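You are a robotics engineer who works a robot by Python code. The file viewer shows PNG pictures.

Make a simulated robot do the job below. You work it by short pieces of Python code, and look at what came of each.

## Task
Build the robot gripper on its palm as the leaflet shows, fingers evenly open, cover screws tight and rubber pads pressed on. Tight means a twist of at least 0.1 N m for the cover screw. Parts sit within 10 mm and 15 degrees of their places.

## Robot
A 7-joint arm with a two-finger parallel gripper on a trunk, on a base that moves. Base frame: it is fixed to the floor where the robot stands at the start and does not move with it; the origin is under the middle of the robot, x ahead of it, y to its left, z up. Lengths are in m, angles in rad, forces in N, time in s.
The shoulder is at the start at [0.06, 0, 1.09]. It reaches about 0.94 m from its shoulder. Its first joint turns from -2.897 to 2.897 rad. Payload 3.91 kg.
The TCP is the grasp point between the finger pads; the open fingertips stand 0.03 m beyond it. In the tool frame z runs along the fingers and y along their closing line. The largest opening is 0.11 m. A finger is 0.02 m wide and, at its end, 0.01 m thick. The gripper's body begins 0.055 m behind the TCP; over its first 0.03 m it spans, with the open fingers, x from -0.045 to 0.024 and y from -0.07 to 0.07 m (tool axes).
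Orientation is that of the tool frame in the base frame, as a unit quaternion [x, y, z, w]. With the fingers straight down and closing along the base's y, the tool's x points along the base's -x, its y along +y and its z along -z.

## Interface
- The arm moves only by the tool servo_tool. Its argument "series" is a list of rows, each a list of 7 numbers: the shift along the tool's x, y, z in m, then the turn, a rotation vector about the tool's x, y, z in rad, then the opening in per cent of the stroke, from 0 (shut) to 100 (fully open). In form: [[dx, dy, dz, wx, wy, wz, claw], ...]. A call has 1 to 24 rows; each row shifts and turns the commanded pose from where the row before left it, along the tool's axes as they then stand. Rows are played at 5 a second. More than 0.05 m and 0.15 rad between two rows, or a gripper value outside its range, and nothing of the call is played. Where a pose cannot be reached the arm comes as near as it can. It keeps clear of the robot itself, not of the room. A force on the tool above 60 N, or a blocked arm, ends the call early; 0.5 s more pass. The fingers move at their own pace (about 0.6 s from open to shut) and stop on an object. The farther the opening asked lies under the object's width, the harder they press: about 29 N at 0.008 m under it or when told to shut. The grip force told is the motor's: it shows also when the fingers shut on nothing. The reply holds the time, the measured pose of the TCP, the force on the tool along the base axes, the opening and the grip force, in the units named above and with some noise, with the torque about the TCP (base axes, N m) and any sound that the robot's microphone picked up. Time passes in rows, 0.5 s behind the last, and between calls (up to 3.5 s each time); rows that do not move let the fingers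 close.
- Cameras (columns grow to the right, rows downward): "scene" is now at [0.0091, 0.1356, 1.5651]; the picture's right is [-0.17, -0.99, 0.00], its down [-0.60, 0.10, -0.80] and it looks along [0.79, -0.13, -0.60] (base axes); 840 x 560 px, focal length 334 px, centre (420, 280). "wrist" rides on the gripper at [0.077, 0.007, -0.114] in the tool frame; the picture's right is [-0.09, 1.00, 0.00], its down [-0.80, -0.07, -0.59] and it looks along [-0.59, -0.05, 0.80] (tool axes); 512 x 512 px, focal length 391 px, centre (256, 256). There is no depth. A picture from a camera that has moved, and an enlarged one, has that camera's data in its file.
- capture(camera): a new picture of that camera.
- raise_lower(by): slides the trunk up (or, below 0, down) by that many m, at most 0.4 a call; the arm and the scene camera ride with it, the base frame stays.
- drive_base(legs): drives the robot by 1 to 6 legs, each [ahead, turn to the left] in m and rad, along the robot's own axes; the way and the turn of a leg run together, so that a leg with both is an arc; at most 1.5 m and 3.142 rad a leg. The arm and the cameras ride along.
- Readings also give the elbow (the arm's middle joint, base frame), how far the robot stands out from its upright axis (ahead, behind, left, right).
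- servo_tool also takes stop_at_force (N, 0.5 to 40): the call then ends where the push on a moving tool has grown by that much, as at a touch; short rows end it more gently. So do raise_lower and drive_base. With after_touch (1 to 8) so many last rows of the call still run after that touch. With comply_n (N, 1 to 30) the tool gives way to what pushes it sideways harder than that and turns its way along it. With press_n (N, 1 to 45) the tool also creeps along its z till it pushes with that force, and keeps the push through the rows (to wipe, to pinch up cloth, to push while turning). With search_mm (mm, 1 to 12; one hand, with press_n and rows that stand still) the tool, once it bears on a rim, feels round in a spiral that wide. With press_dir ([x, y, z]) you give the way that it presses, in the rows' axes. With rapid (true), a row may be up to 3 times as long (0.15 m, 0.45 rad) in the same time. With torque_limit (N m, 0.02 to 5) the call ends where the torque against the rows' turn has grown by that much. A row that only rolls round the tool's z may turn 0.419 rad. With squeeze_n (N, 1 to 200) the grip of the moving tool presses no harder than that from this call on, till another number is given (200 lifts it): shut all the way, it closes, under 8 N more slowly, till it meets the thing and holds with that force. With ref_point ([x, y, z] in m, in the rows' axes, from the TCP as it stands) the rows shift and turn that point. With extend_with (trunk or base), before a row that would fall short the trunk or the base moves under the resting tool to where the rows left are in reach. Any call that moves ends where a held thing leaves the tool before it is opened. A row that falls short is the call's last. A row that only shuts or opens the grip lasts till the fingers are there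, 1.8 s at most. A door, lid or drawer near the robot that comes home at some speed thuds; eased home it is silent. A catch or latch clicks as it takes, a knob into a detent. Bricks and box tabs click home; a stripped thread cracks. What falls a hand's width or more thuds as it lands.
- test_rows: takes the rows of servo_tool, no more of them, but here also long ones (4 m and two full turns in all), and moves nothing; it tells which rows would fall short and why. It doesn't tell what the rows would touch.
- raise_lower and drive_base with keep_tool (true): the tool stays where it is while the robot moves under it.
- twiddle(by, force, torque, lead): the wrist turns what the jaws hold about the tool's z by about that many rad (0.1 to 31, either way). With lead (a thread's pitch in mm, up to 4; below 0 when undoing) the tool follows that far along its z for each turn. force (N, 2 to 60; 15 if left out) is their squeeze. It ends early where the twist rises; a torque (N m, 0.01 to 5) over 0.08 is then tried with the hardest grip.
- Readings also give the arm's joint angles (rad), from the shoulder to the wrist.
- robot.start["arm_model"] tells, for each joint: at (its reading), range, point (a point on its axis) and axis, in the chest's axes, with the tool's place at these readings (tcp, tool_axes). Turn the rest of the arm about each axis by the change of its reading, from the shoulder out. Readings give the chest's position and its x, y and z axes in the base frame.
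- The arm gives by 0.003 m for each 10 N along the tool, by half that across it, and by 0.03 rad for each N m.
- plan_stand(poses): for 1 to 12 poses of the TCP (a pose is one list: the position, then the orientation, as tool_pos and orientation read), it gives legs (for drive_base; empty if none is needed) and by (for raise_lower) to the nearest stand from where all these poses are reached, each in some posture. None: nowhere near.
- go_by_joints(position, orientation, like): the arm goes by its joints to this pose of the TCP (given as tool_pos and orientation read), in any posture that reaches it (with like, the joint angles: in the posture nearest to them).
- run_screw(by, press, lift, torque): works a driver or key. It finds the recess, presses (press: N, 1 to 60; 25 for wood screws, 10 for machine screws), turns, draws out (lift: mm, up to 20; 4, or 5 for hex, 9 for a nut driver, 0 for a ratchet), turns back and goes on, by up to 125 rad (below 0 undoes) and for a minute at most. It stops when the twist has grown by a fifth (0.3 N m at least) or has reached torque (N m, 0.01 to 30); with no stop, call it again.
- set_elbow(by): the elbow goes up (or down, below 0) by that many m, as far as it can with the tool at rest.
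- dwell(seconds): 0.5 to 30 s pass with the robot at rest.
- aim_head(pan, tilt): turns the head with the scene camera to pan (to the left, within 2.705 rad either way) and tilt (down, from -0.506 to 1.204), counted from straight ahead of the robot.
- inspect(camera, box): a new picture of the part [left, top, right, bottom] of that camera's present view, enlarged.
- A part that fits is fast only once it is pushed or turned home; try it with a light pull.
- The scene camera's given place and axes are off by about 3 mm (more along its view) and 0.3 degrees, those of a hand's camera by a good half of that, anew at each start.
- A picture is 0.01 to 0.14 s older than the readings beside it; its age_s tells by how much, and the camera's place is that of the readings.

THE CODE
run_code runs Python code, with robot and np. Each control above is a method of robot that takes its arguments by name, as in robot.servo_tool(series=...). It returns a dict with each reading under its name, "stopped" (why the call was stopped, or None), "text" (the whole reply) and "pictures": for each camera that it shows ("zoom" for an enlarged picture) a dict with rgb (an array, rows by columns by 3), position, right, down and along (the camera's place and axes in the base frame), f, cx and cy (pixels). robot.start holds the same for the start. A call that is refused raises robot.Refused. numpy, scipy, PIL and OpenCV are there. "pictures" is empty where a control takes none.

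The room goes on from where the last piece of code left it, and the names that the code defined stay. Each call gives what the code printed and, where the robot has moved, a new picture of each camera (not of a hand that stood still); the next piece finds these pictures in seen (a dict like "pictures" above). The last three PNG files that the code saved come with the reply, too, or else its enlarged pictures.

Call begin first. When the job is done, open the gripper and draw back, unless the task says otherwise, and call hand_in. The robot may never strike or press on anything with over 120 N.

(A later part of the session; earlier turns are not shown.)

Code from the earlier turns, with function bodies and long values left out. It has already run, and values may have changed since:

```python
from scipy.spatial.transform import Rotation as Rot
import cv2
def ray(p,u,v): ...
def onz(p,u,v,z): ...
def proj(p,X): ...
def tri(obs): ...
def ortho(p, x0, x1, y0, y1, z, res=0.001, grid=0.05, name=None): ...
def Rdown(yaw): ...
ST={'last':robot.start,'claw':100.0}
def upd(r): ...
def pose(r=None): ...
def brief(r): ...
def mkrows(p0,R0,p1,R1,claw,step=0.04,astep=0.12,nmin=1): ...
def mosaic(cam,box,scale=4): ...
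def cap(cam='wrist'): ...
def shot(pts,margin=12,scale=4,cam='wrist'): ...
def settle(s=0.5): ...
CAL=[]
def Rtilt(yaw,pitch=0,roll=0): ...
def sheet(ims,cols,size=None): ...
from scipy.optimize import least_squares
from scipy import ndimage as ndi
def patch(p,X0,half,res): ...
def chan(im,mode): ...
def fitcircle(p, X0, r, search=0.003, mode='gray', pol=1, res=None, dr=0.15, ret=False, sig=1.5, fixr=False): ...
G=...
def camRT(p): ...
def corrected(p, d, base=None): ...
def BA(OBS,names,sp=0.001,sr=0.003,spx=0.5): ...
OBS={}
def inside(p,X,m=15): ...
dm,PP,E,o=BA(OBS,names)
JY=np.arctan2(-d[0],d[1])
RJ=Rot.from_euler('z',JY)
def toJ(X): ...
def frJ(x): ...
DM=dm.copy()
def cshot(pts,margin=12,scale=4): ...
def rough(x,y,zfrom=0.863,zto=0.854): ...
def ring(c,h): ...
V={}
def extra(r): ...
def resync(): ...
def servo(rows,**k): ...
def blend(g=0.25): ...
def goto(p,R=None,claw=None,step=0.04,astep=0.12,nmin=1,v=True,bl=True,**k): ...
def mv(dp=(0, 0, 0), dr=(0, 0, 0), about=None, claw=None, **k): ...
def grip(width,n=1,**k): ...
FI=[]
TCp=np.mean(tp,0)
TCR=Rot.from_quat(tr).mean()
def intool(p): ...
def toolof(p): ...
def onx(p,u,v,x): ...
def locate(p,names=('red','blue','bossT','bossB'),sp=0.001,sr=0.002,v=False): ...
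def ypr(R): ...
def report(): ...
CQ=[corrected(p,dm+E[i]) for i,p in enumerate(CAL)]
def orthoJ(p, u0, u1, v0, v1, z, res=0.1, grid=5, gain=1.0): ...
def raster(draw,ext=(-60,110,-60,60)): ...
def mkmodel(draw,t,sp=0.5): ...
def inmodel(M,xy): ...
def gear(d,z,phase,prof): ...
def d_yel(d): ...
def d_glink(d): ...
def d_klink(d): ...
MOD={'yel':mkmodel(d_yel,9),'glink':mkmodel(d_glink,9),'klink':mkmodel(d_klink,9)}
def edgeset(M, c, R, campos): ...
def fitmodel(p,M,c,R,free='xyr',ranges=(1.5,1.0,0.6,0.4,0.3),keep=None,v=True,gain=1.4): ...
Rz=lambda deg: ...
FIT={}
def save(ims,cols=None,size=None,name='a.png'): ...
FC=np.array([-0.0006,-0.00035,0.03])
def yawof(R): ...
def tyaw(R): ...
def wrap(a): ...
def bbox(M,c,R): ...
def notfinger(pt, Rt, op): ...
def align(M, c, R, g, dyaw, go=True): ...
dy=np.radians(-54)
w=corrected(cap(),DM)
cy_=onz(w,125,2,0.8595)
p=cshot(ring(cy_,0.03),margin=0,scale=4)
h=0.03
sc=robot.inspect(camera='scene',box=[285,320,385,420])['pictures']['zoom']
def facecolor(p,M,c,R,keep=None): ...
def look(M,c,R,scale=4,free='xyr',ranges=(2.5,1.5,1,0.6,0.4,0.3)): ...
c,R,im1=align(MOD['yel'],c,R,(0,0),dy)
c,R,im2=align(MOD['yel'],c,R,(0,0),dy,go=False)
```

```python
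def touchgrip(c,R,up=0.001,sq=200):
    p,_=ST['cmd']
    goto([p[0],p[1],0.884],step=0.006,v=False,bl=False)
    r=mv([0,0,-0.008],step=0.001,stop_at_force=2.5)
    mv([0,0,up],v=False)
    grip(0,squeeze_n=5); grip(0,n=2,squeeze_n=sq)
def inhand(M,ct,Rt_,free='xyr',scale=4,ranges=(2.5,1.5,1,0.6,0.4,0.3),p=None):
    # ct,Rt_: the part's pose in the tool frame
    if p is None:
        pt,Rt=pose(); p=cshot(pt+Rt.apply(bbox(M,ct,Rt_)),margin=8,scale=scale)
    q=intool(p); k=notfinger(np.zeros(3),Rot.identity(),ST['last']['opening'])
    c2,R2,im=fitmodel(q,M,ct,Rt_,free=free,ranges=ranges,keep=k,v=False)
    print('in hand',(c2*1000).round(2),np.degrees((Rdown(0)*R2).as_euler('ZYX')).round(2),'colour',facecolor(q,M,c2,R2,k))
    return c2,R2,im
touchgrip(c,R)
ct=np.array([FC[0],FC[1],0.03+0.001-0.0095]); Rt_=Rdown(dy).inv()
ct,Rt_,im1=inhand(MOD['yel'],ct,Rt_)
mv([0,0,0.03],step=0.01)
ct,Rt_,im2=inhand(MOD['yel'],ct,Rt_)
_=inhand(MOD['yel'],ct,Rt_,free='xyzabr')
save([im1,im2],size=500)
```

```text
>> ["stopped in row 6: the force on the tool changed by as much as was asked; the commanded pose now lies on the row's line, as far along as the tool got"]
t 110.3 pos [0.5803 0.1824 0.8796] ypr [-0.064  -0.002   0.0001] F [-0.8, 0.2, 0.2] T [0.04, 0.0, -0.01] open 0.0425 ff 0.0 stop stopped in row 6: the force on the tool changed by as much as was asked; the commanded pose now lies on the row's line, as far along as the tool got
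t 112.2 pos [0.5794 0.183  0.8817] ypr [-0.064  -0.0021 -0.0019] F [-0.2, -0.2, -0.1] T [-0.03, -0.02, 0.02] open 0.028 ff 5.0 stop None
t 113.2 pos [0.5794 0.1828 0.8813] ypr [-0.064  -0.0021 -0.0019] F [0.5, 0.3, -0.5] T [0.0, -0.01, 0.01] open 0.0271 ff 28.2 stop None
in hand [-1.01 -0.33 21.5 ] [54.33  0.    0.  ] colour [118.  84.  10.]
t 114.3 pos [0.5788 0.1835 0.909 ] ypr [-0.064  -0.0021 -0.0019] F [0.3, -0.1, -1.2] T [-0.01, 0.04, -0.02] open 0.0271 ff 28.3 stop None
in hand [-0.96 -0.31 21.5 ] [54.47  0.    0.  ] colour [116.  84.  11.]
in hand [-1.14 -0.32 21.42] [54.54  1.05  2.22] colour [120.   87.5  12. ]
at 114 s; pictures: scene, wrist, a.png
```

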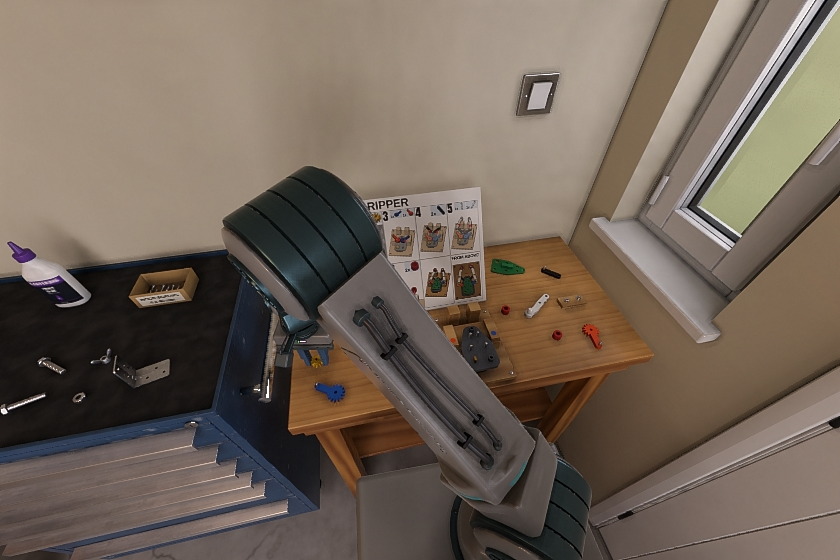

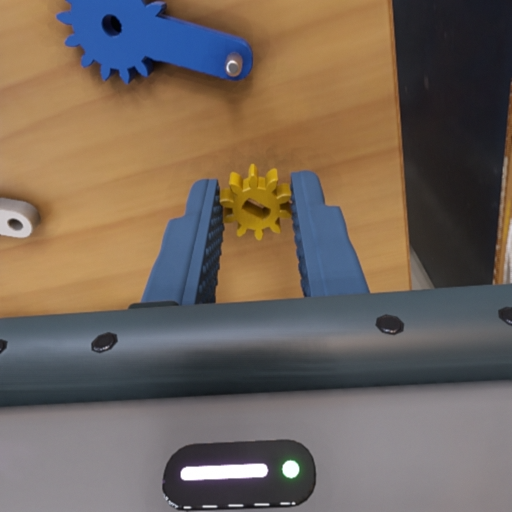

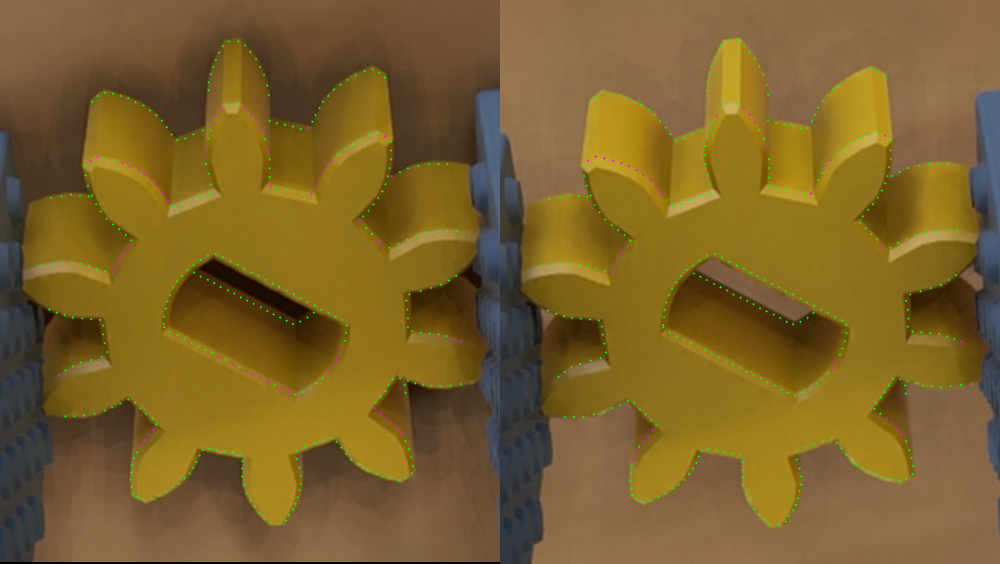

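```python
G['shaft']=frJ([-0.0301,0.01765,0.912])
JF={'red':(0.0065,'red',1,0.05),'blue':(0.0065,'blue',1,0.05),'bossT':(0.0031,'log',-1,0.08),'bossB':(0.0031,'log',-1,0.12)}
for n in ['pinL','pinR','upL','upR']: JF[n]=(0.0018,'gray',0,0.2)
def visible(p,X,r,held=None):
    pt,Rt=toolof(p); pts=np.array([X+[r*np.cos(a),r*np.sin(a),0] for a in np.arange(0,6.28,0.785)])
    ok=notfinger(pt,Rt,ST['last']['opening'])(None,pts)
    if held is not None:
        M,ct,Rr=held; c=pt+Rt.apply(ct);R=Rt*Rr; cam=R.inv().apply(p['position']-c); L=R.inv().apply(pts-c)
        for zz in (0,-M['t']/2,-M['t']):
            s=(zz-L[:,2])/(cam[2]-L[:,2]); ok&=~inmodel(M,(L+(cam-L)*s[:,None])[:,:2])
    return ok.mean()
def locate(names,held=None,sp=0.001,sr=0.002,v=True,scale=4):
    p0=corrected(cap(),DM)
    names=[n for n in names if inside(p0,G[n],10) and visible(p0,G[n],JF[n][0]*1.2,held)>0.85]
    obs={};vis=[]
    for n in names:
        r_,m,pol,s=JF[n]; p=corrected(p0,np.zeros(6)); u,v_=proj(p0,G[n])
        p=corrected(mosaic('wrist',[u-20,v_-20,u+20,v_+20],5),DM)
        obs[n]=[p,None]
    def res(e):
        return np.concatenate([(onz(corrected(p,e),*uv,G[n][2])-G[n])[:2]*1000/JF[n][3] for n,(p,uv) in obs.items() if uv is not None]+[e[:3]/sp,e[3:]/sr])
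    e=np.zeros(6)
    for stage in (0,1):
        for n in names:
            r_,m,pol,s=JF[n]
            if stage==0 and r_<0.002: continue
            have=any(o[1] is not None for o in obs.values()) and stage==1
            o=fitcircle(corrected(obs[n][0],e),G[n],r_,0.001 if have else 0.003,m,pol,dr=0.06 if r_>0.002 else 0.12)
            obs[n][1]=o['uv'] if o['q']>0.6 else None
            if stage==1: vis.append(o['vis'])
        o=least_squares(res,e,x_scale=0.001,loss='soft_l1'); e=o.x
    used=[n for n in obs if obs[n][1] is not None]
    if v: print('locate',used,'corr',(e*1000).round(2),'res mm',np.round(o.fun[:-6]*np.repeat([JF[n][3] for n in used],2),2))
    return corrected(p0,e),sheet(vis,len(vis),120)
def hover_err(names,held,target,ang,pm=None,v=True):
    # target: world place of the part's origin (xy), ang: the part's yaw in the jig frame (deg)
    q,im=locate(names,held,v=v); pt,Rt=toolof(q); M,ct,Rr=held
    c=pt+Rt.apply(ct);R=Rt*Rr; b=c+R.apply([0,0,-M['t']])
    d=np.array(target)-b; da=wrap(JY+np.radians(ang)-yawof(R))
    print('part bottom J',(toJ(b)*1000).round(2),'yaw J %.2f'%np.degrees(wrap(yawof(R)-JY)),'err J',(RJ.inv().apply(d)*1000).round(2)[:2],'lean',np.degrees(R.as_euler('ZYX')[1:]).round(2))
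    return d*[1,1,0],da,b-pt,im,q
def toolfor(held,target,ang):
    M,ct,Rr=held; R=Rz(ang)*RJ; Rt=R*Rr.inv(); c=np.array(target)+[0,0,M['t']]
    return c-Rt.apply(ct),Rt
HELD=(MOD['yel'],ct,Rt_)
pt,Rt=toolfor(HELD,G['shaft']+[0,0,0.006],0)
mv([0,0,0.08],v=False)
goto(pt*[1,1,0]+[0,0,0.99],Rt,v=False)
goto(pt,Rt,step=0.015); settle()
ct,Rt_,im1=inhand(MOD['yel'],ct,Rt_); HELD=(MOD['yel'],ct,Rt_)
d,da,ab,im,q=hover_err(list(JF),HELD,G['shaft'],0)
save([im1,im],1)
```

```text
t 118.6 pos [ 0.5409 -0.1652  0.9492] ypr [-0.8119  0.0034  0.0029] F [-1.1, -0.4, -0.2] T [0.0, -0.03, -0.02] open 0.0271 ff 28.3 stop None
in hand [-1.2  -0.42 21.5 ] [54.62  0.    0.  ] colour [153. 122.  37.]
locate ['red', 'pinR'] corr [ 0.41 -0.42  1.71  0.13  0.13 -0.7 ] res mm [ 0.01  0.   -0.12 -0.08]
part bottom J [-31.44  16.89 918.53] yaw J 0.57 err J [1.34 0.76] lean [-0.04  0.19]
at 119 s; pictures: scene, wrist, a.png
```

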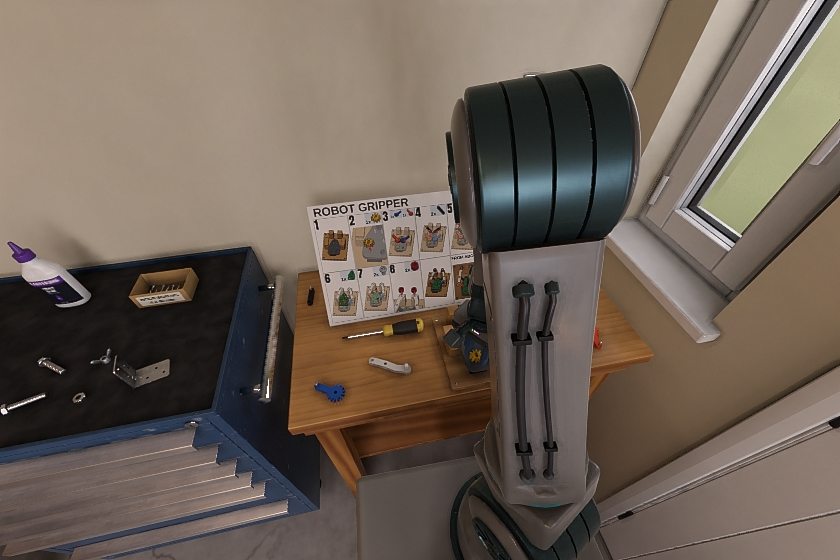

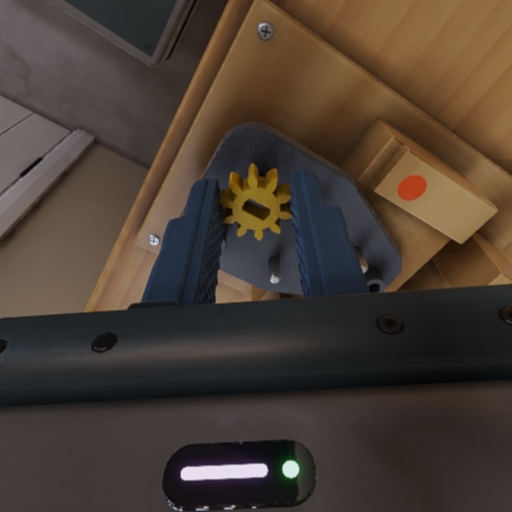

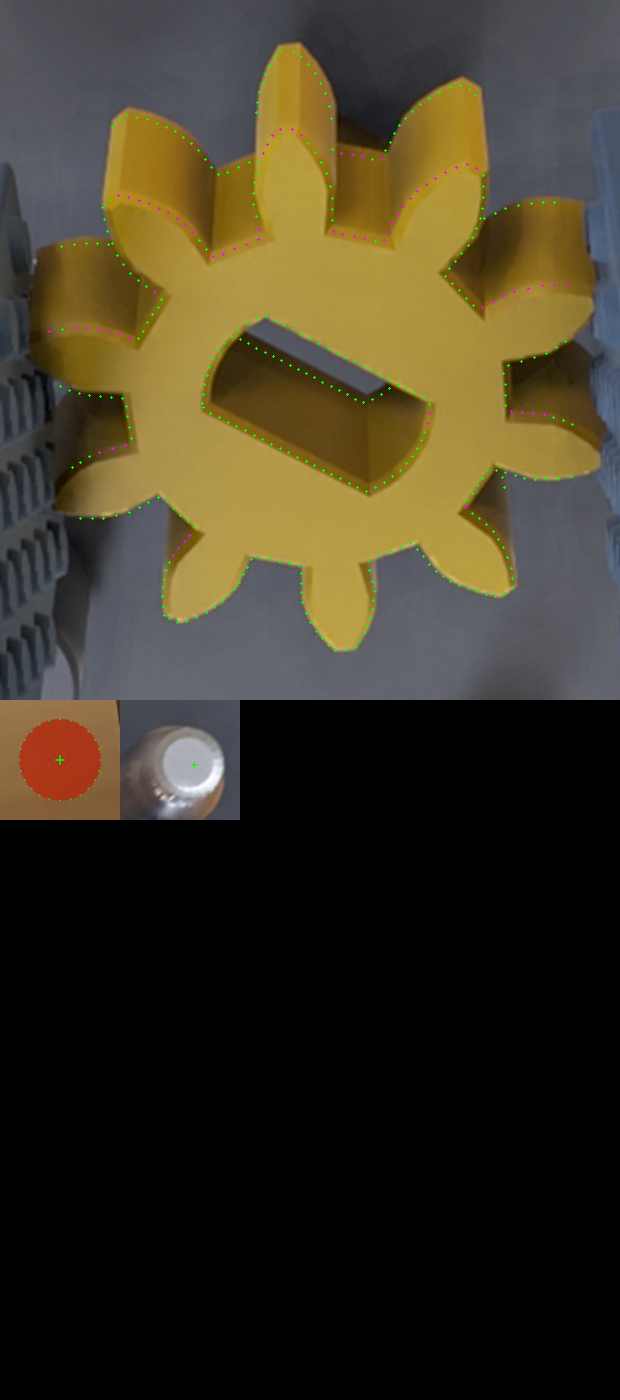

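```python
def fitcross(p,X0,search=0.003):
    o=fitcircle(p,np.array(X0)-[0,0,0.001],0.0038,search,'blue',1,dr=0.08)
    X=onz(p,*o['uv'],X0[2]); res=0.00005
    im,n=patch(p,X,0.005,res); g=ndi.gaussian_filter(chan(im,'log'),1.0)
    bh=cv2.morphologyEx(g,cv2.MORPH_BLACKHAT,cv2.getStructuringElement(cv2.MORPH_ELLIPSE,(35,35)))
    yy,xx=np.mgrid[-n:n+1,-n:n+1]; best=(-1e9,)
    for a in np.arange(0,90,5):
        ca,sa=np.cos(np.radians(a)),np.sin(np.radians(a)); k=50; y2,x2=np.mgrid[-k:k+1,-k:k+1]; u=x2*ca+y2*sa; v=-x2*sa+y2*ca
        K=(((abs(u)<8)&(abs(v)<42))|((abs(v)<8)&(abs(u)<42))).astype(np.float32); D=(np.hypot(u,v)<46).astype(np.float32); K=K/K.sum()-(D-K)/(D-K).sum()
        s=-cv2.filter2D(g,-1,K); s[np.hypot(xx,yy)>40]=-1e9; i,j=np.unravel_index(s.argmax(),s.shape)
        if s[i,j]>best[0]: best=(s[i,j],i,j)
    sc,i,j=best; X=X+[-(i-n)*res,-(j-n)*res,0]; vis=im.copy(); cv2.drawMarker(vis,(int(j),int(i)),(0,255,0),cv2.MARKER_CROSS,10)
    return dict(X=X,uv=proj(p,X),q=1.0 if sc>15 else 0,vis=vis,sc=sc)
G['sNR']=frJ([-0.0555,-0.0657,0.8627]);G['sNL']=frJ([-0.0555,0.0657,0.8627]);G['sFR']=frJ([0.1265,-0.0657,0.8627]);G['sFL']=frJ([0.1265,0.0657,0.8627])
vis=[]
for i,q in enumerate(CQ):
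    for n in ['sNR','sNL','sFR','sFL']:
        if inside(q,G[n],25):
            o=fitcross(q,G[n],0.002)
            if o['q']>0: OBS[i,n]=o; vis.append(o['vis'])
names=['red','blue','bossT','bossB','pinL','pinR','upL','upR','sNR','sNL','sFR','sFL']
dm2,PP,E2,o=BA(OBS,names); print(dm2,DM); print(np.std(o.fun[:2*len(OBS)]))
for n in PP: print(n,(toJ(PP[n])*1000).round(2),(toJ(G[n])*1000).round(2))
pt,Rt=pose(); ph=cshot(pt+Rt.apply(bbox(MOD['yel'],ct,Rt_)),margin=8,scale=5)
a=inhand(MOD['yel'],ct,Rt_,free='xyabr',p=ph); b=inhand(MOD['yel'],a[0],a[1],free='xyzabr',p=ph,ranges=(0.8,0.5,0.4,0.3,0.3,0.3))
print(np.degrees((b[1]*Rdown(0)).as_rotvec()), b[1].apply([0,0,1]))
save([b[2],sheet(vis,6,110)],2)
```

```text
[-0.0006  0.0013  0.0013  0.0007 -0.0003  0.0003] [-0.0008  0.0014  0.0013  0.0009  0.0007  0.0007]
0.6134085900622213
red [ 32.14  49.72 900.16] [ 32.17  49.79 900.2 ]
blue [ 32.11 -49.71 900.21] [ 32.17 -49.67 900.16]
bossT [ 49.43  -0.   910.23] [ 49.47   0.05 910.24]
bossB [-34.26 -18.24 910.54] [-34.22 -18.21 910.47]
pinL [ -0.03  17.61 916.42] [  0.01  17.65 916.44]
pinR [ -0.06 -17.68 916.42] [ -0.01 -17.65 916.39]
upL [ 32.17   9.05 916.54] [ 32.21   9.1  916.56]
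upR [ 32.24  -9.11 916.36] [ 32.28  -9.07 916.36]
sNR [-55.39 -65.56 863.65] [-55.5 -65.7 862.7]
sNL [-55.31  65.57 863.45] [-55.5  65.7 862.7]
sFR [125.7  -65.35 864.12] [126.5 -65.7 862.7]
sFL [125.96  65.52 863.79] [126.5  65.7 862.7]
in hand [-1.23 -0.48 21.5 ] [55.18 -0.75  1.97] colour [148. 115.  36.]
in hand [ 0.05 -0.4  19.21] [55.4  -0.91  2.87] colour [148. 115.  35.]
[ -3.0784   0.548  -55.4059] [-0.0321 -0.0414 -0.9986]
at 119 s; pictures: a.png
```

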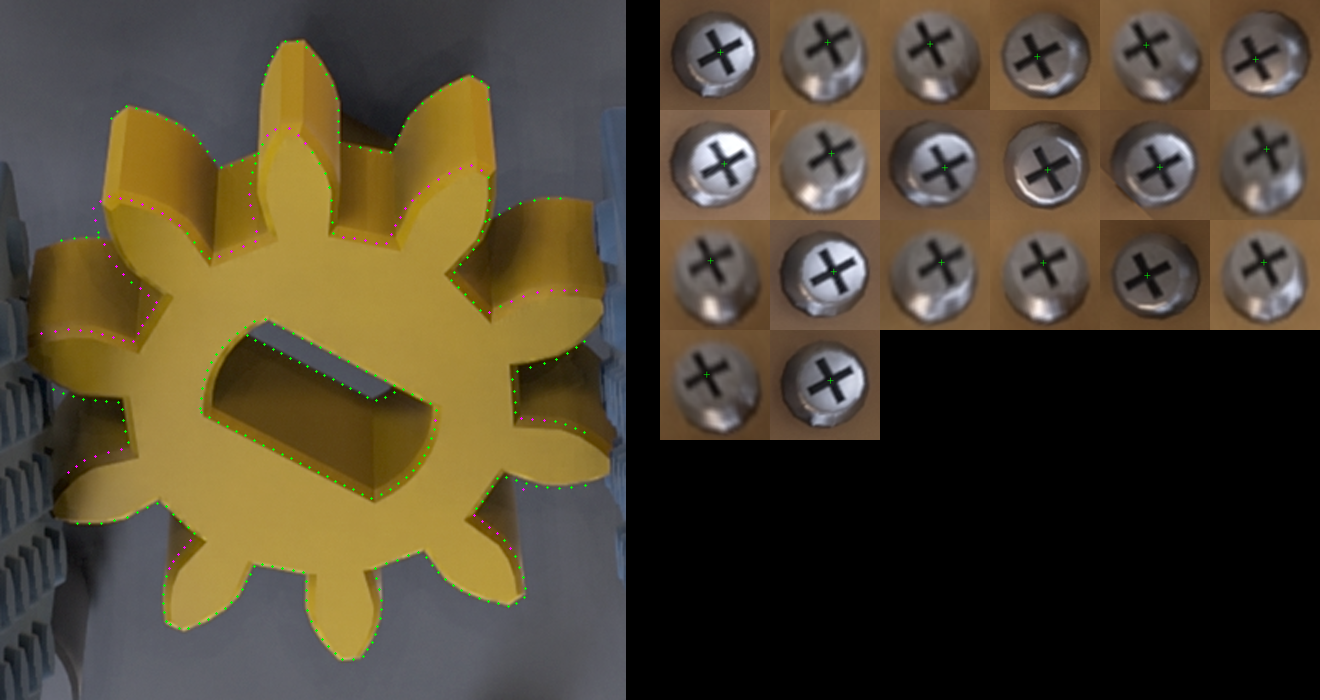

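```python
G.update(PP); DM=dm2.copy(); E=E2
CQ=[corrected(p,DM+E[i]) for i,p in enumerate(CAL)]
tp=[];tr=[]
dd=corrected(dict(position=TCp,right=TCR.as_matrix()[:,0],down=TCR.as_matrix()[:,1],along=TCR.as_matrix()[:,2]),DM-dm)
TCp,M_=camRT(dd); TCR=Rot.from_matrix(M_)
a=intool(FI[0]);b=intool(FI[1])
fp=[onz(q,u,v,0.03) for q,pts in [(a,[(238,286),(275,452),(774,240)]),(b,[(421,782-512),(587,768-512)])] for u,v in pts]; print(np.array(fp)*1000)
for n in ['sNR','sNL','sFR','sFL']: JF[n]=(0.0038,'cross',1,0.1)
_fc=fitcircle
def fitcircle(p,X0,r,search=0.003,mode='gray',pol=1,**k):
    if mode=='cross': return fitcross(p,X0,search)
    return _fc(p,X0,r,search,mode,pol,**k)
for t in (9,9.3,9.6,9.9,10.2):
    MOD['yel']['t']=t/1000; MOD['glink']['t']=t/1000; print(t)
    fitmodel(intool(ph),MOD['yel'],ct,Rt_,free='xyzr',ranges=(1,0.6,0.4,0.3),keep=notfinger(np.zeros(3),Rot.identity(),0.027))
    fitmodel(V['yel'][1],MOD['yel'],*FIT['yel'][1],free='xyzr',ranges=(1,0.6,0.4,0.3))
    fitmodel(V['blu'][1],MOD['glink'],*FIT['blu'][1],free='xyzr',ranges=(1,0.6,0.4,0.3))
```

```text
[[  9.1619 -26.9476  30.    ]
 [-10.3395 -26.7111  30.    ]
 [  9.4012  26.346   30.    ]
 [  9.2761  -8.5194  30.    ]
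 [  9.3239   7.9831  30.    ]]
9
fit [-0.0565 -0.2022 19.8171] [ 125.53    0.   -180.  ] med 0.050
fit [651.2245 221.7264 859.7641] [56.52  0.    0.  ] med 0.030
fit [514.206  139.2717 862.1167] [66.59  0.    0.  ] med 0.041
9.3
fit [-0.5151 -0.2519 20.5397] [ 125.51    0.   -180.  ] med 0.070
fit [651.2894 221.9124 859.3252] [56.52  0.    0.  ] med 0.033
fit [514.2421 139.3449 861.928 ] [66.59  0.    0.  ] med 0.041
9.6
fit [-1.0696 -0.3232 21.3938] [ 125.43    0.   -180.  ] med 0.070
fit [651.3674 222.1077 858.862 ] [56.49  0.    0.  ] med 0.037
fit [514.2755 139.4193 861.7315] [66.6  0.   0. ] med 0.038
9.9
fit [-1.5492 -0.3698 22.1308] [ 125.41    0.   -180.  ] med 0.060
fit [651.434  222.2739 858.4709] [56.49  0.    0.  ] med 0.043
fit [514.3032 139.4906 861.5493] [66.59  0.    0.  ] med 0.040
10.2
fit [-1.8835 -0.3922 22.6351] [ 125.38    0.   -180.  ] med 0.054
fit [651.4962 222.4358 858.0893] [56.51  0.    0.  ] med 0.055
fit [514.3365 139.5608 861.3433] [66.6  0.   0. ] med 0.043
at 119 s; pictures: none, as the robot has not moved
```

```python
for m in ('yel','glink','klink'): MOD[m]['t']=0.0093
FC=np.array([-0.0005,-0.00028,0.03])
ct,Rt_,im1=inhand(MOD['yel'],ct,Rt_); HELD=(MOD['yel'],ct,Rt_)
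d,da,ab,im,q=hover_err(list(JF),HELD,G['shaft'],0)
mv(d+[0,0,-0.004],[0,0,da],about=ab,v=False)
for k in range(3):
    d,da,ab,im,q=hover_err(list(JF),HELD,G['shaft'],0)
    if np.linalg.norm(d)<0.00035: break
    mv(d,[0,0,da],about=ab,v=False)
r=mv([0,0,-0.016],step=0.001,stop_at_force=3)
ct2,R2,im1=inhand(MOD['yel'],ct,Rt_)
d,da,ab,im,q=hover_err(list(JF),HELD,G['shaft'],0)
save([im1,im],2)
```

```text
in hand [-1.13 -0.32 21.5 ] [54.49  0.    0.  ] colour [147. 117.  36.]
locate ['red', 'pinR', 'sNL'] corr [ 0.33 -0.32  1.53  0.26 -0.18 -0.18] res mm [ 0.01  0.01 -0.19 -0.09  0.   -0.02]
part bottom J [-31.51  16.99 918.42] yaw J 0.41 err J [1.41 0.66] lean [-0.03  0.2 ]
locate ['red', 'pinR', 'sNL'] corr [-0.61  0.63  0.86 -0.23 -0.86 -0.11] res mm [ 0.01  0.01 -0.19 -0.07  0.01 -0.02]
part bottom J [-29.09  17.38 913.83] yaw J -0.10 err J [-1.01  0.27] lean [0.   0.17]
locate ['red', 'pinR', 'sNL'] corr [ 0.17  0.15  0.19 -0.13  0.05 -1.26] res mm [ 0.01  0.   -0.23 -0.06  0.01 -0.  ]
part bottom J [-30.33  17.63 913.24] yaw J -0.12 err J [0.23 0.02] lean [-0.06  0.24]
   >> ["stopped in row 5: the force on the tool changed by as much as was asked; the commanded pose now lies on the row's line, as far along as the tool got"]
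t 121.4 pos [ 0.5442 -0.1648  0.9417] ypr [-0.8208  0.0008  0.0018] F [0.0, 0.8, 0.1] T [-0.02, -0.03, 0.0] open 0.0271 ff 28.9 stop stopped in row 5: the force on the tool changed by as much as was asked; the commanded pose now lies on the row's line, as far along as the tool got
in hand [-1.11 -0.35 21.5 ] [54.57  0.    0.  ] colour [154. 125.  38.]
locate ['red', 'pinR', 'sNL'] corr [ 0.45 -0.2   0.89  0.16 -0.03 -0.35] res mm [ 0.01  0.01 -0.2  -0.07  0.   -0.02]
part bottom J [-29.33  17.29 910.67] yaw J -0.08 err J [-0.77  0.36] lean [-0.01  0.21]
at 121 s; pictures: scene, wrist, a.png
```

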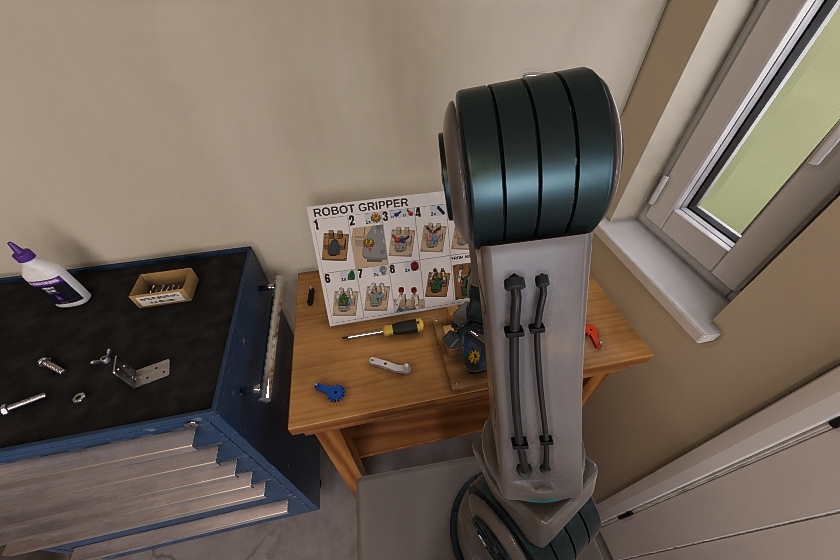

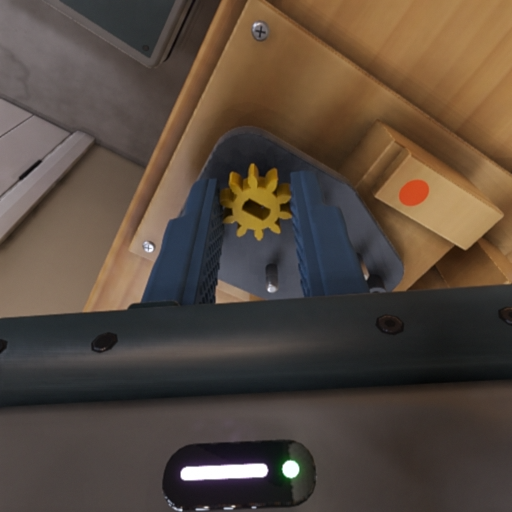

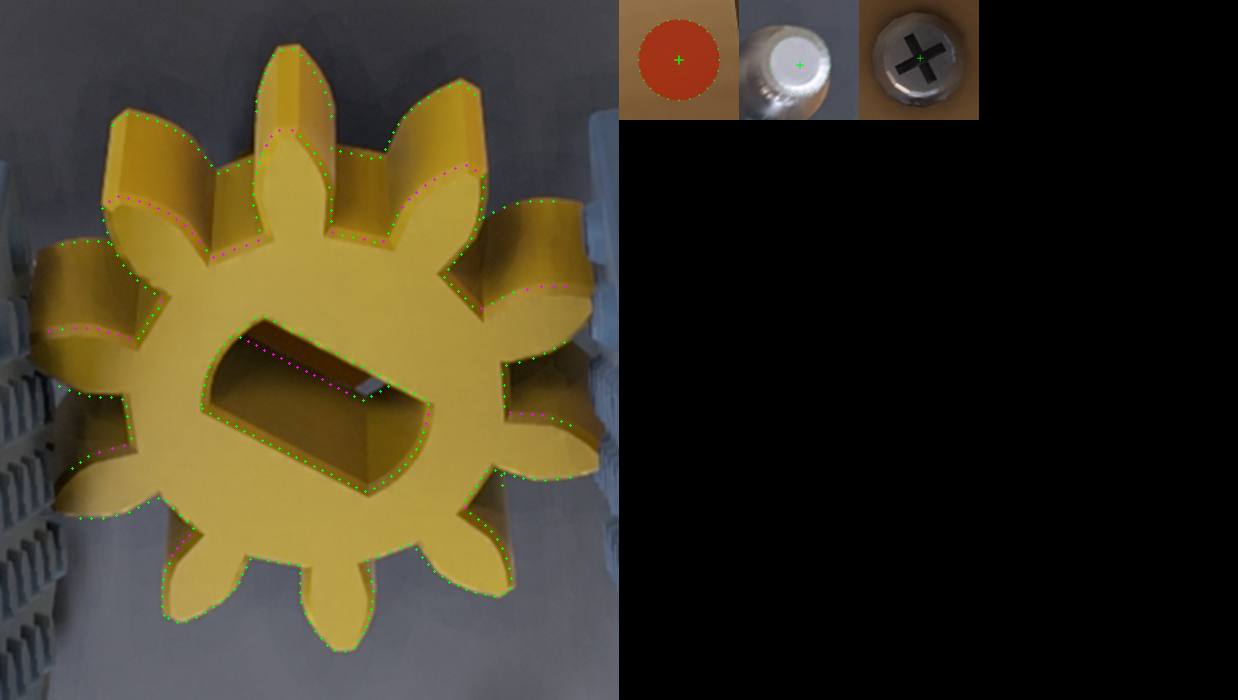

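```python
def rowsw(dlist,claw=None):
    p,R=ST['cmd']; claw=ST['claw'] if claw is None else claw
    return [[float(x) for x in list(R.inv().apply(d))+[0,0,0,claw]] for d in dlist]
r=servo(rowsw([d/3]*3+[np.zeros(3)]*8),press_n=4); brief(r)
ct2,R2,im1=inhand(MOD['yel'],ct,Rt_)
d,da,ab,im,q=hover_err(list(JF),HELD,G['shaft'],0)
save([im1,im],2)
```

```text
t 123.8 pos [ 0.5422 -0.165   0.9355] ypr [-0.8208  0.      0.    ] F [0.3, -1.7, -0.2] T [-0.03, 0.03, 0.01] open 0.0271 ff 28.8 stop None
in hand [-1.11 -0.35 21.5 ] [54.42  0.    0.  ] colour [150. 121.  37.]
locate ['red', 'sNL'] corr [ 0.55  0.22  0.54 -0.23  0.2   0.38] res mm [ 0.    0.   -0.01 -0.01]
part bottom J [-29.72  17.16 903.16] yaw J -0.19 err J [-0.38  0.49] lean [-0.06  0.02]
at 124 s; pictures: scene, wrist, a.png
```

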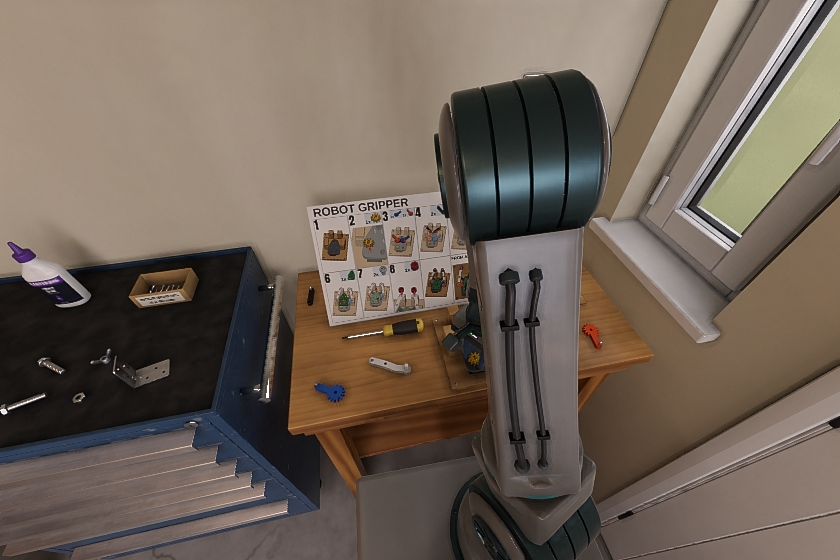

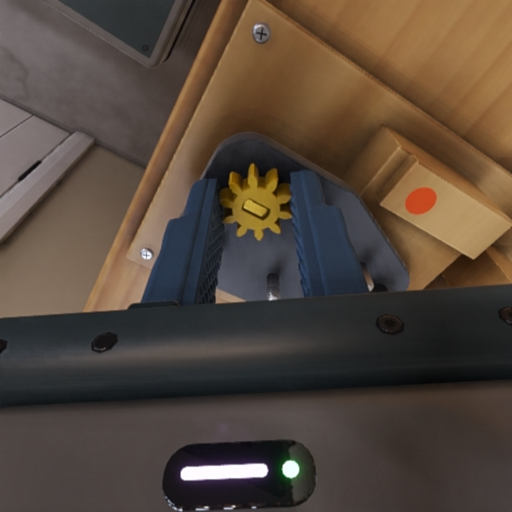

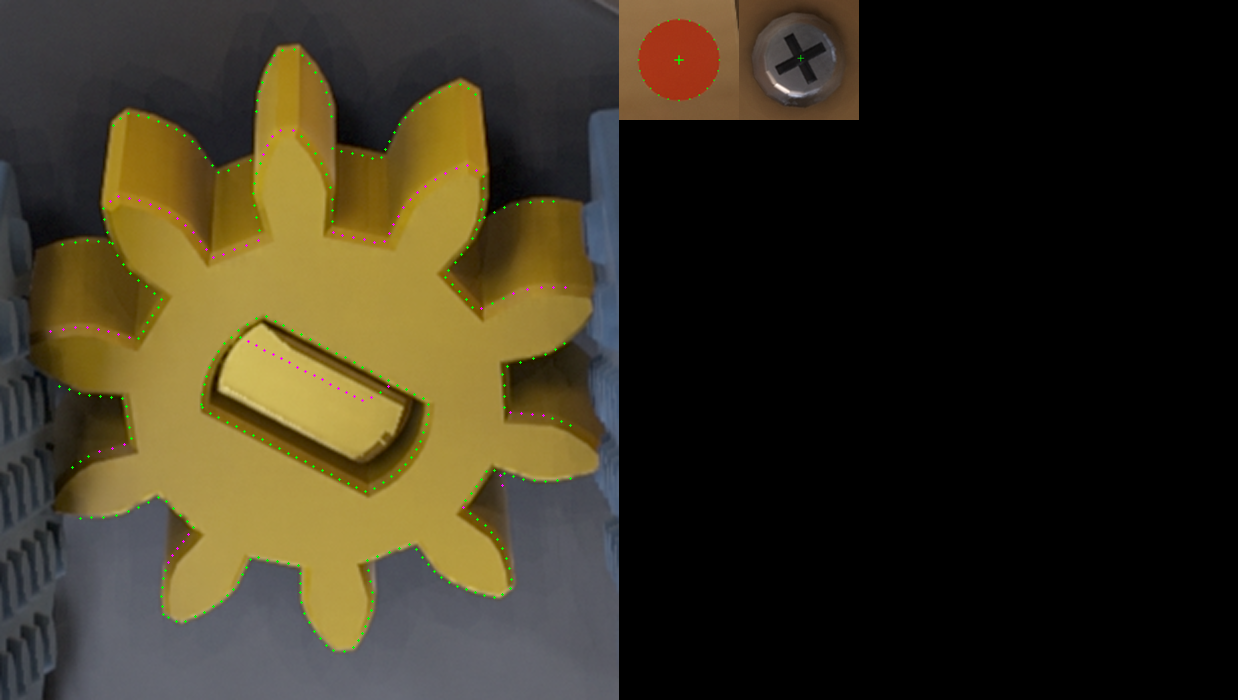

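```python
r=mv([0,0,-0.007],step=0.001,stop_at_force=5)
d,da,ab,im,q=hover_err(list(JF),HELD,G['shaft'],0)
grip(0.034,n=2)
mv([0,0,0.03],step=0.01)
def overview(yaw=0,off=(0,0,0.975),names=('red','blue','bossT','bossB','sNR','sNL'),box=(-60,110,-65,65),scale=3.2):
    goto(frJ(off),Rdown(JY+np.radians(yaw)),claw=100,v=False); settle()
    q,im=locate(list(names))
    pts=[frJ([u/1000,v/1000,0.905]) for u in box[:2] for v in box[2:]]
    m=cshot(pts,margin=0,scale=scale); m.update({k:q[k] for k in ('position','right','down','along')})
    return m
mv([0,0,0.02],v=False)
ov=overview(box=(-55,60,-50,50))
c,R,im=fitmodel(ov,MOD['yel'],G['shaft']*[1,1,0]+[0,0,0.9093],RJ,free='xyzr'); print(toJ(c)*1000,np.degrees(yawof(R)-JY))
YEL=(c,R)
save([im,orthoJ(ov,-55,70,-60,60,909,res=0.18,grid=10)])
```

```text
>> ["stopped in row 7: the force on the tool changed by as much as was asked; the commanded pose now lies on the row's line, as far along as the tool got"]
t 125.8 pos [ 0.5425 -0.1651  0.9302] ypr [-0.8208  0.      0.    ] F [-0.5, -3.1, 1.0] T [-0.1, -0.04, 0.02] open 0.0271 ff 28.6 stop stopped in row 7: the force on the tool changed by as much as was asked; the commanded pose now lies on the row's line, as far along as the tool got
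locate ['red', 'sNL'] corr [ 0.93 -0.61 -0.53  0.46  0.51  0.11] res mm [-0.   -0.    0.   -0.01]
part bottom J [-29.9   17.14 899.  ] yaw J -0.12 err J [-0.2   0.51] lean [-0.    0.01]
t 126.6 pos [ 0.5435 -0.1654  0.9301] ypr [-0.8208  0.0008  0.0018] F [0.0, 0.3, -0.1] T [0.02, 0.01, 0.01] open 0.0339 ff 0.0 stop None
t 127.6 pos [ 0.5424 -0.1648  0.9612] ypr [-0.8208  0.0008  0.0018] F [-0.8, 0.0, 0.3] T [-0.06, -0.05, 0.02] open 0.0339 ff 0.0 stop None
locate ['red', 'blue', 'bossT', 'bossB', 'sNR'] corr [-0.54 -1.22 -0.42  1.05  0.59  0.22] res mm [ 0.   -0.    0.01 -0.   -0.02 -0.01 -0.02  0.1   0.01 -0.01]
fit [ 542.6338 -166.1828  911.205 ] [7.51 0.   0.  ] med 0.019
[-30.5986  17.6704 911.205 ] -0.05426177506639083
at 131 s; pictures: scene, wrist, a.png
```

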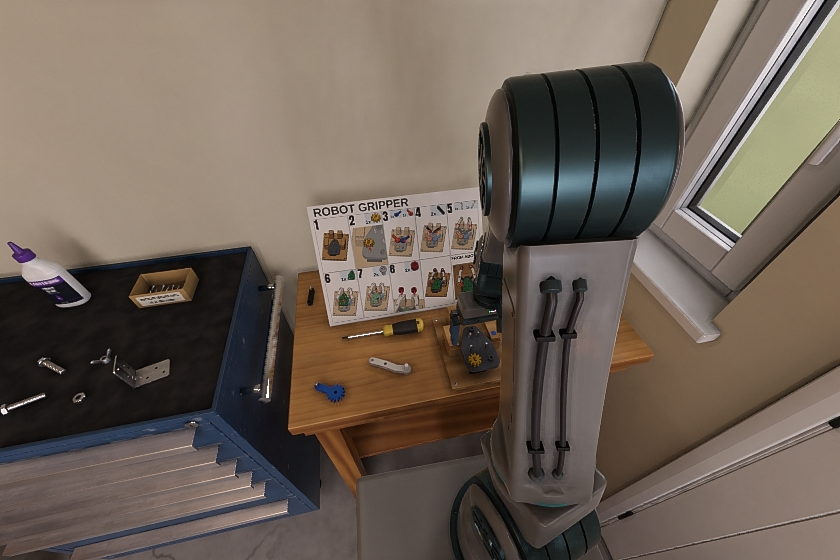

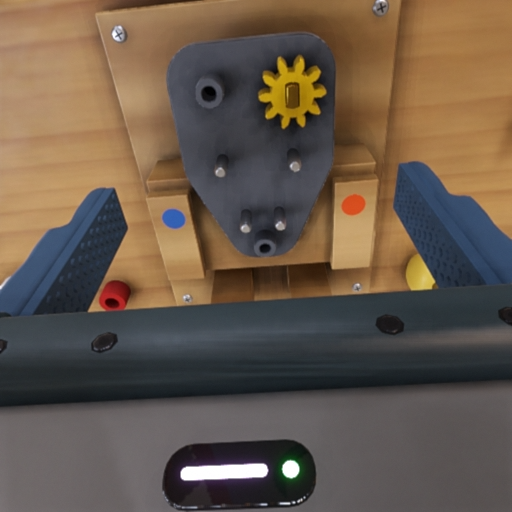

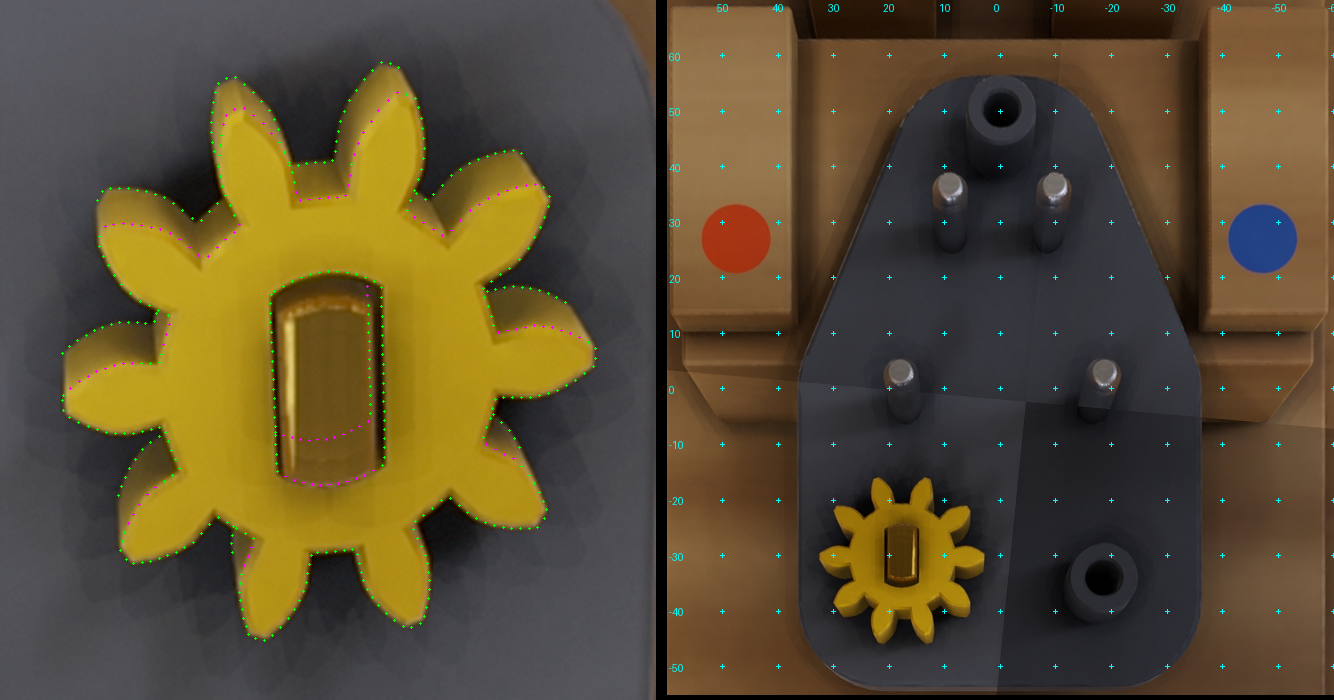

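```python
def turnto(p,yaw,claw=None,step=0.04,astep=0.13,v=False):
    # yaw is an unwrapped angle; keeps the tool upright
    p0,R0=ST['cmd']; y0=ST.get('yaw',0); y0=y0+wrap(tyaw(R0)-y0)
    n=int(np.ceil(abs(yaw-y0)/2.5)) or 1
    for i in range(1,n+1):
        r=goto(p0+(np.array(p)-p0)*i/n,Rdown(y0+(yaw-y0)*i/n),claw=claw,step=step,astep=astep,v=v and i==n)
        if ST['dev']: print('DEVIATED'); brief(r); break
    ST['yaw']=yaw; return r
ST['yaw']=JY
c,R=FIT['red'][0]; c=np.array([c[0],c[1],0.8593]); g=(0.031,0)
gp=c+R.apply([g[0],g[1],0])
turnto([0.6,-0.40,1.0],JY+0.8,claw=40)
turnto([gp[0],gp[1],0.96],np.pi,claw=30,v=True); print(ST['last']['joint angles'])
goto([gp[0],gp[1],0.912],step=0.015); settle()
c,R,im1=align(MOD['glink'],c,R,g,0)
c,R,im2=align(MOD['glink'],c,R,g,0,go=False)
save([im1,im2])
```

```text
t 136.4 pos [ 0.6018 -0.4836  0.9606] ypr [ 3.1376 -0.006  -0.002 ] F [0.3, -0.1, 0.7] T [-0.03, 0.03, -0.02] open 0.0336 ff 0.2 stop None
[1.7, 1.082, 1.356, 1.859, -1.138, 1.255, -3.014]
t 137.6 pos [ 0.6025 -0.4834  0.9128] ypr [ 3.1376 -0.006   0.    ] F [0.5, 0.1, -0.5] T [-0.02, 0.02, 0.01] open 0.0336 ff 0.0 stop None
fit [ 630.7357 -481.6625  859.3   ] [179.9   0.    0. ] med 0.044
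   colour [150.  44.  14.]
off [-0.06  1.16  0.  ] dyaw 0.08 tipz 882.4 lean [-0.0027  0.    ]
fit [ 631.9544 -482.2999  859.3   ] [179.88   0.     0.  ] med 0.069
   colour [155.  46.  15.]
off [-0.33  0.02  0.  ] dyaw 0.09 tipz 882.9 lean [-0.0028  0.0009]
at 139 s; pictures: scene, wrist, a.png
```

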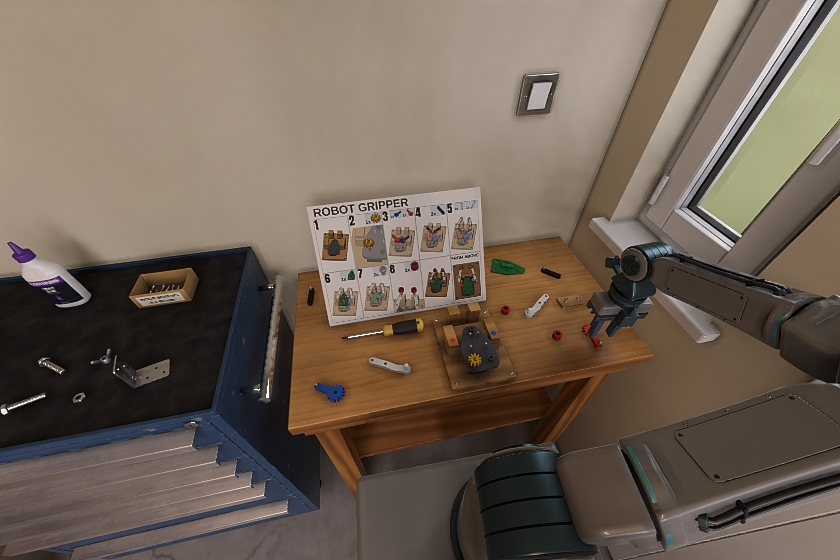

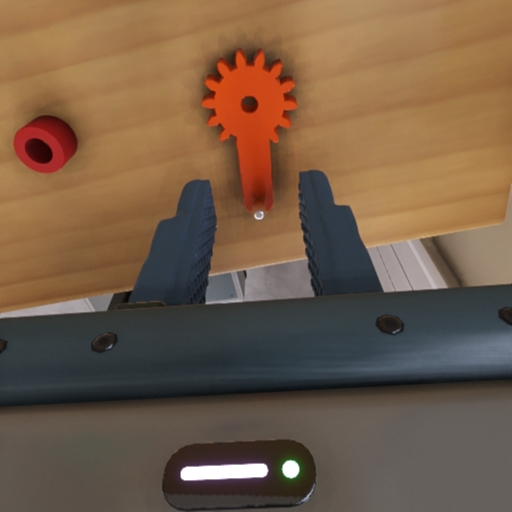

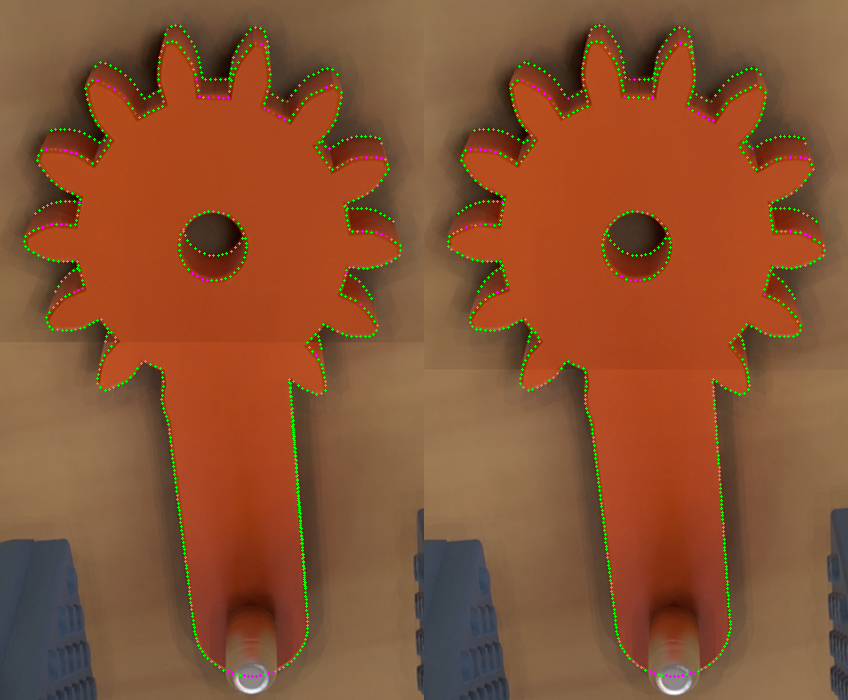

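```python
print(ST['last']['elbow'],ST['last']['stands out'])
assert ST['last']['elbow'][1]>-0.54
touchgrip(c,R)
print(ST['last']['elbow'],ST['last']['stands out'])
Rt_=Rdown(0).inv(); ct=np.array([FC[0]+0.031,FC[1],0.0212])
ct,Rt_,im1=inhand(MOD['glink'],ct,Rt_)
_=inhand(MOD['glink'],ct,Rt_,free='xyzr')
mv([0,0,0.03],step=0.01)
ct,Rt_,im2=inhand(MOD['glink'],ct,Rt_)
_=inhand(MOD['glink'],ct,Rt_,free='xyzr')
_=inhand(MOD['glink'],ct,Rt_,free='xyzabr')
save([im1,im2])
```

```text
[0.2739, -0.501, 1.2371] [0.494, 0.251, 0.258, 0.442]
   >> ["stopped in row 8: the force on the tool changed by as much as was asked; the commanded pose now lies on the row's line, as far along as the tool got"]
t 142.1 pos [ 0.602  -0.4811  0.8807] ypr [ 3.1376 -0.004   0.    ] F [0.6, -0.2, 0.1] T [0.01, -0.01, -0.01] open 0.0336 ff 0.1 stop stopped in row 8: the force on the tool changed by as much as was asked; the commanded pose now lies on the row's line, as far along as the tool got
t 144.5 pos [ 0.6012 -0.4814  0.8811] ypr [ 3.1376 -0.004   0.    ] F [-0.4, 0.3, 0.3] T [-0.01, -0.04, -0.01] open 0.0139 ff 3.8 stop None
t 145.2 pos [ 0.6012 -0.4815  0.8811] ypr [ 3.1376 -0.004  -0.002 ] F [-0.4, -0.3, 0.1] T [-0.04, -0.02, 0.01] open 0.0132 ff 29.2 stop None
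[0.278, -0.5087, 1.2235] [0.493, 0.251, 0.258, 0.445]
in hand [31.15 -0.25 21.2 ] [0.15 0.   0.  ] colour [160.  46.  14.]
in hand [31.51 -0.23 19.98] [0.14 0.   0.  ] colour [144.  41.  12.]
t 146.2 pos [ 0.6007 -0.4832  0.9111] ypr [ 3.1356 -0.004  -0.002 ] F [-0.3, 0.0, -0.1] T [-0.02, 0.0, -0.01] open 0.0132 ff 29.0 stop None
in hand [31.1  -0.27 21.2 ] [0.13 0.   0.  ] colour [149.  44.  13.]
in hand [31.39 -0.23 20.35] [0.15 0.   0.  ] colour [153.  45.  14.]
in hand [31.37 -0.24 20.3 ] [0.13 0.45 0.12] colour [150.  44.  13.]
at 146 s; pictures: scene, wrist, a.png
```

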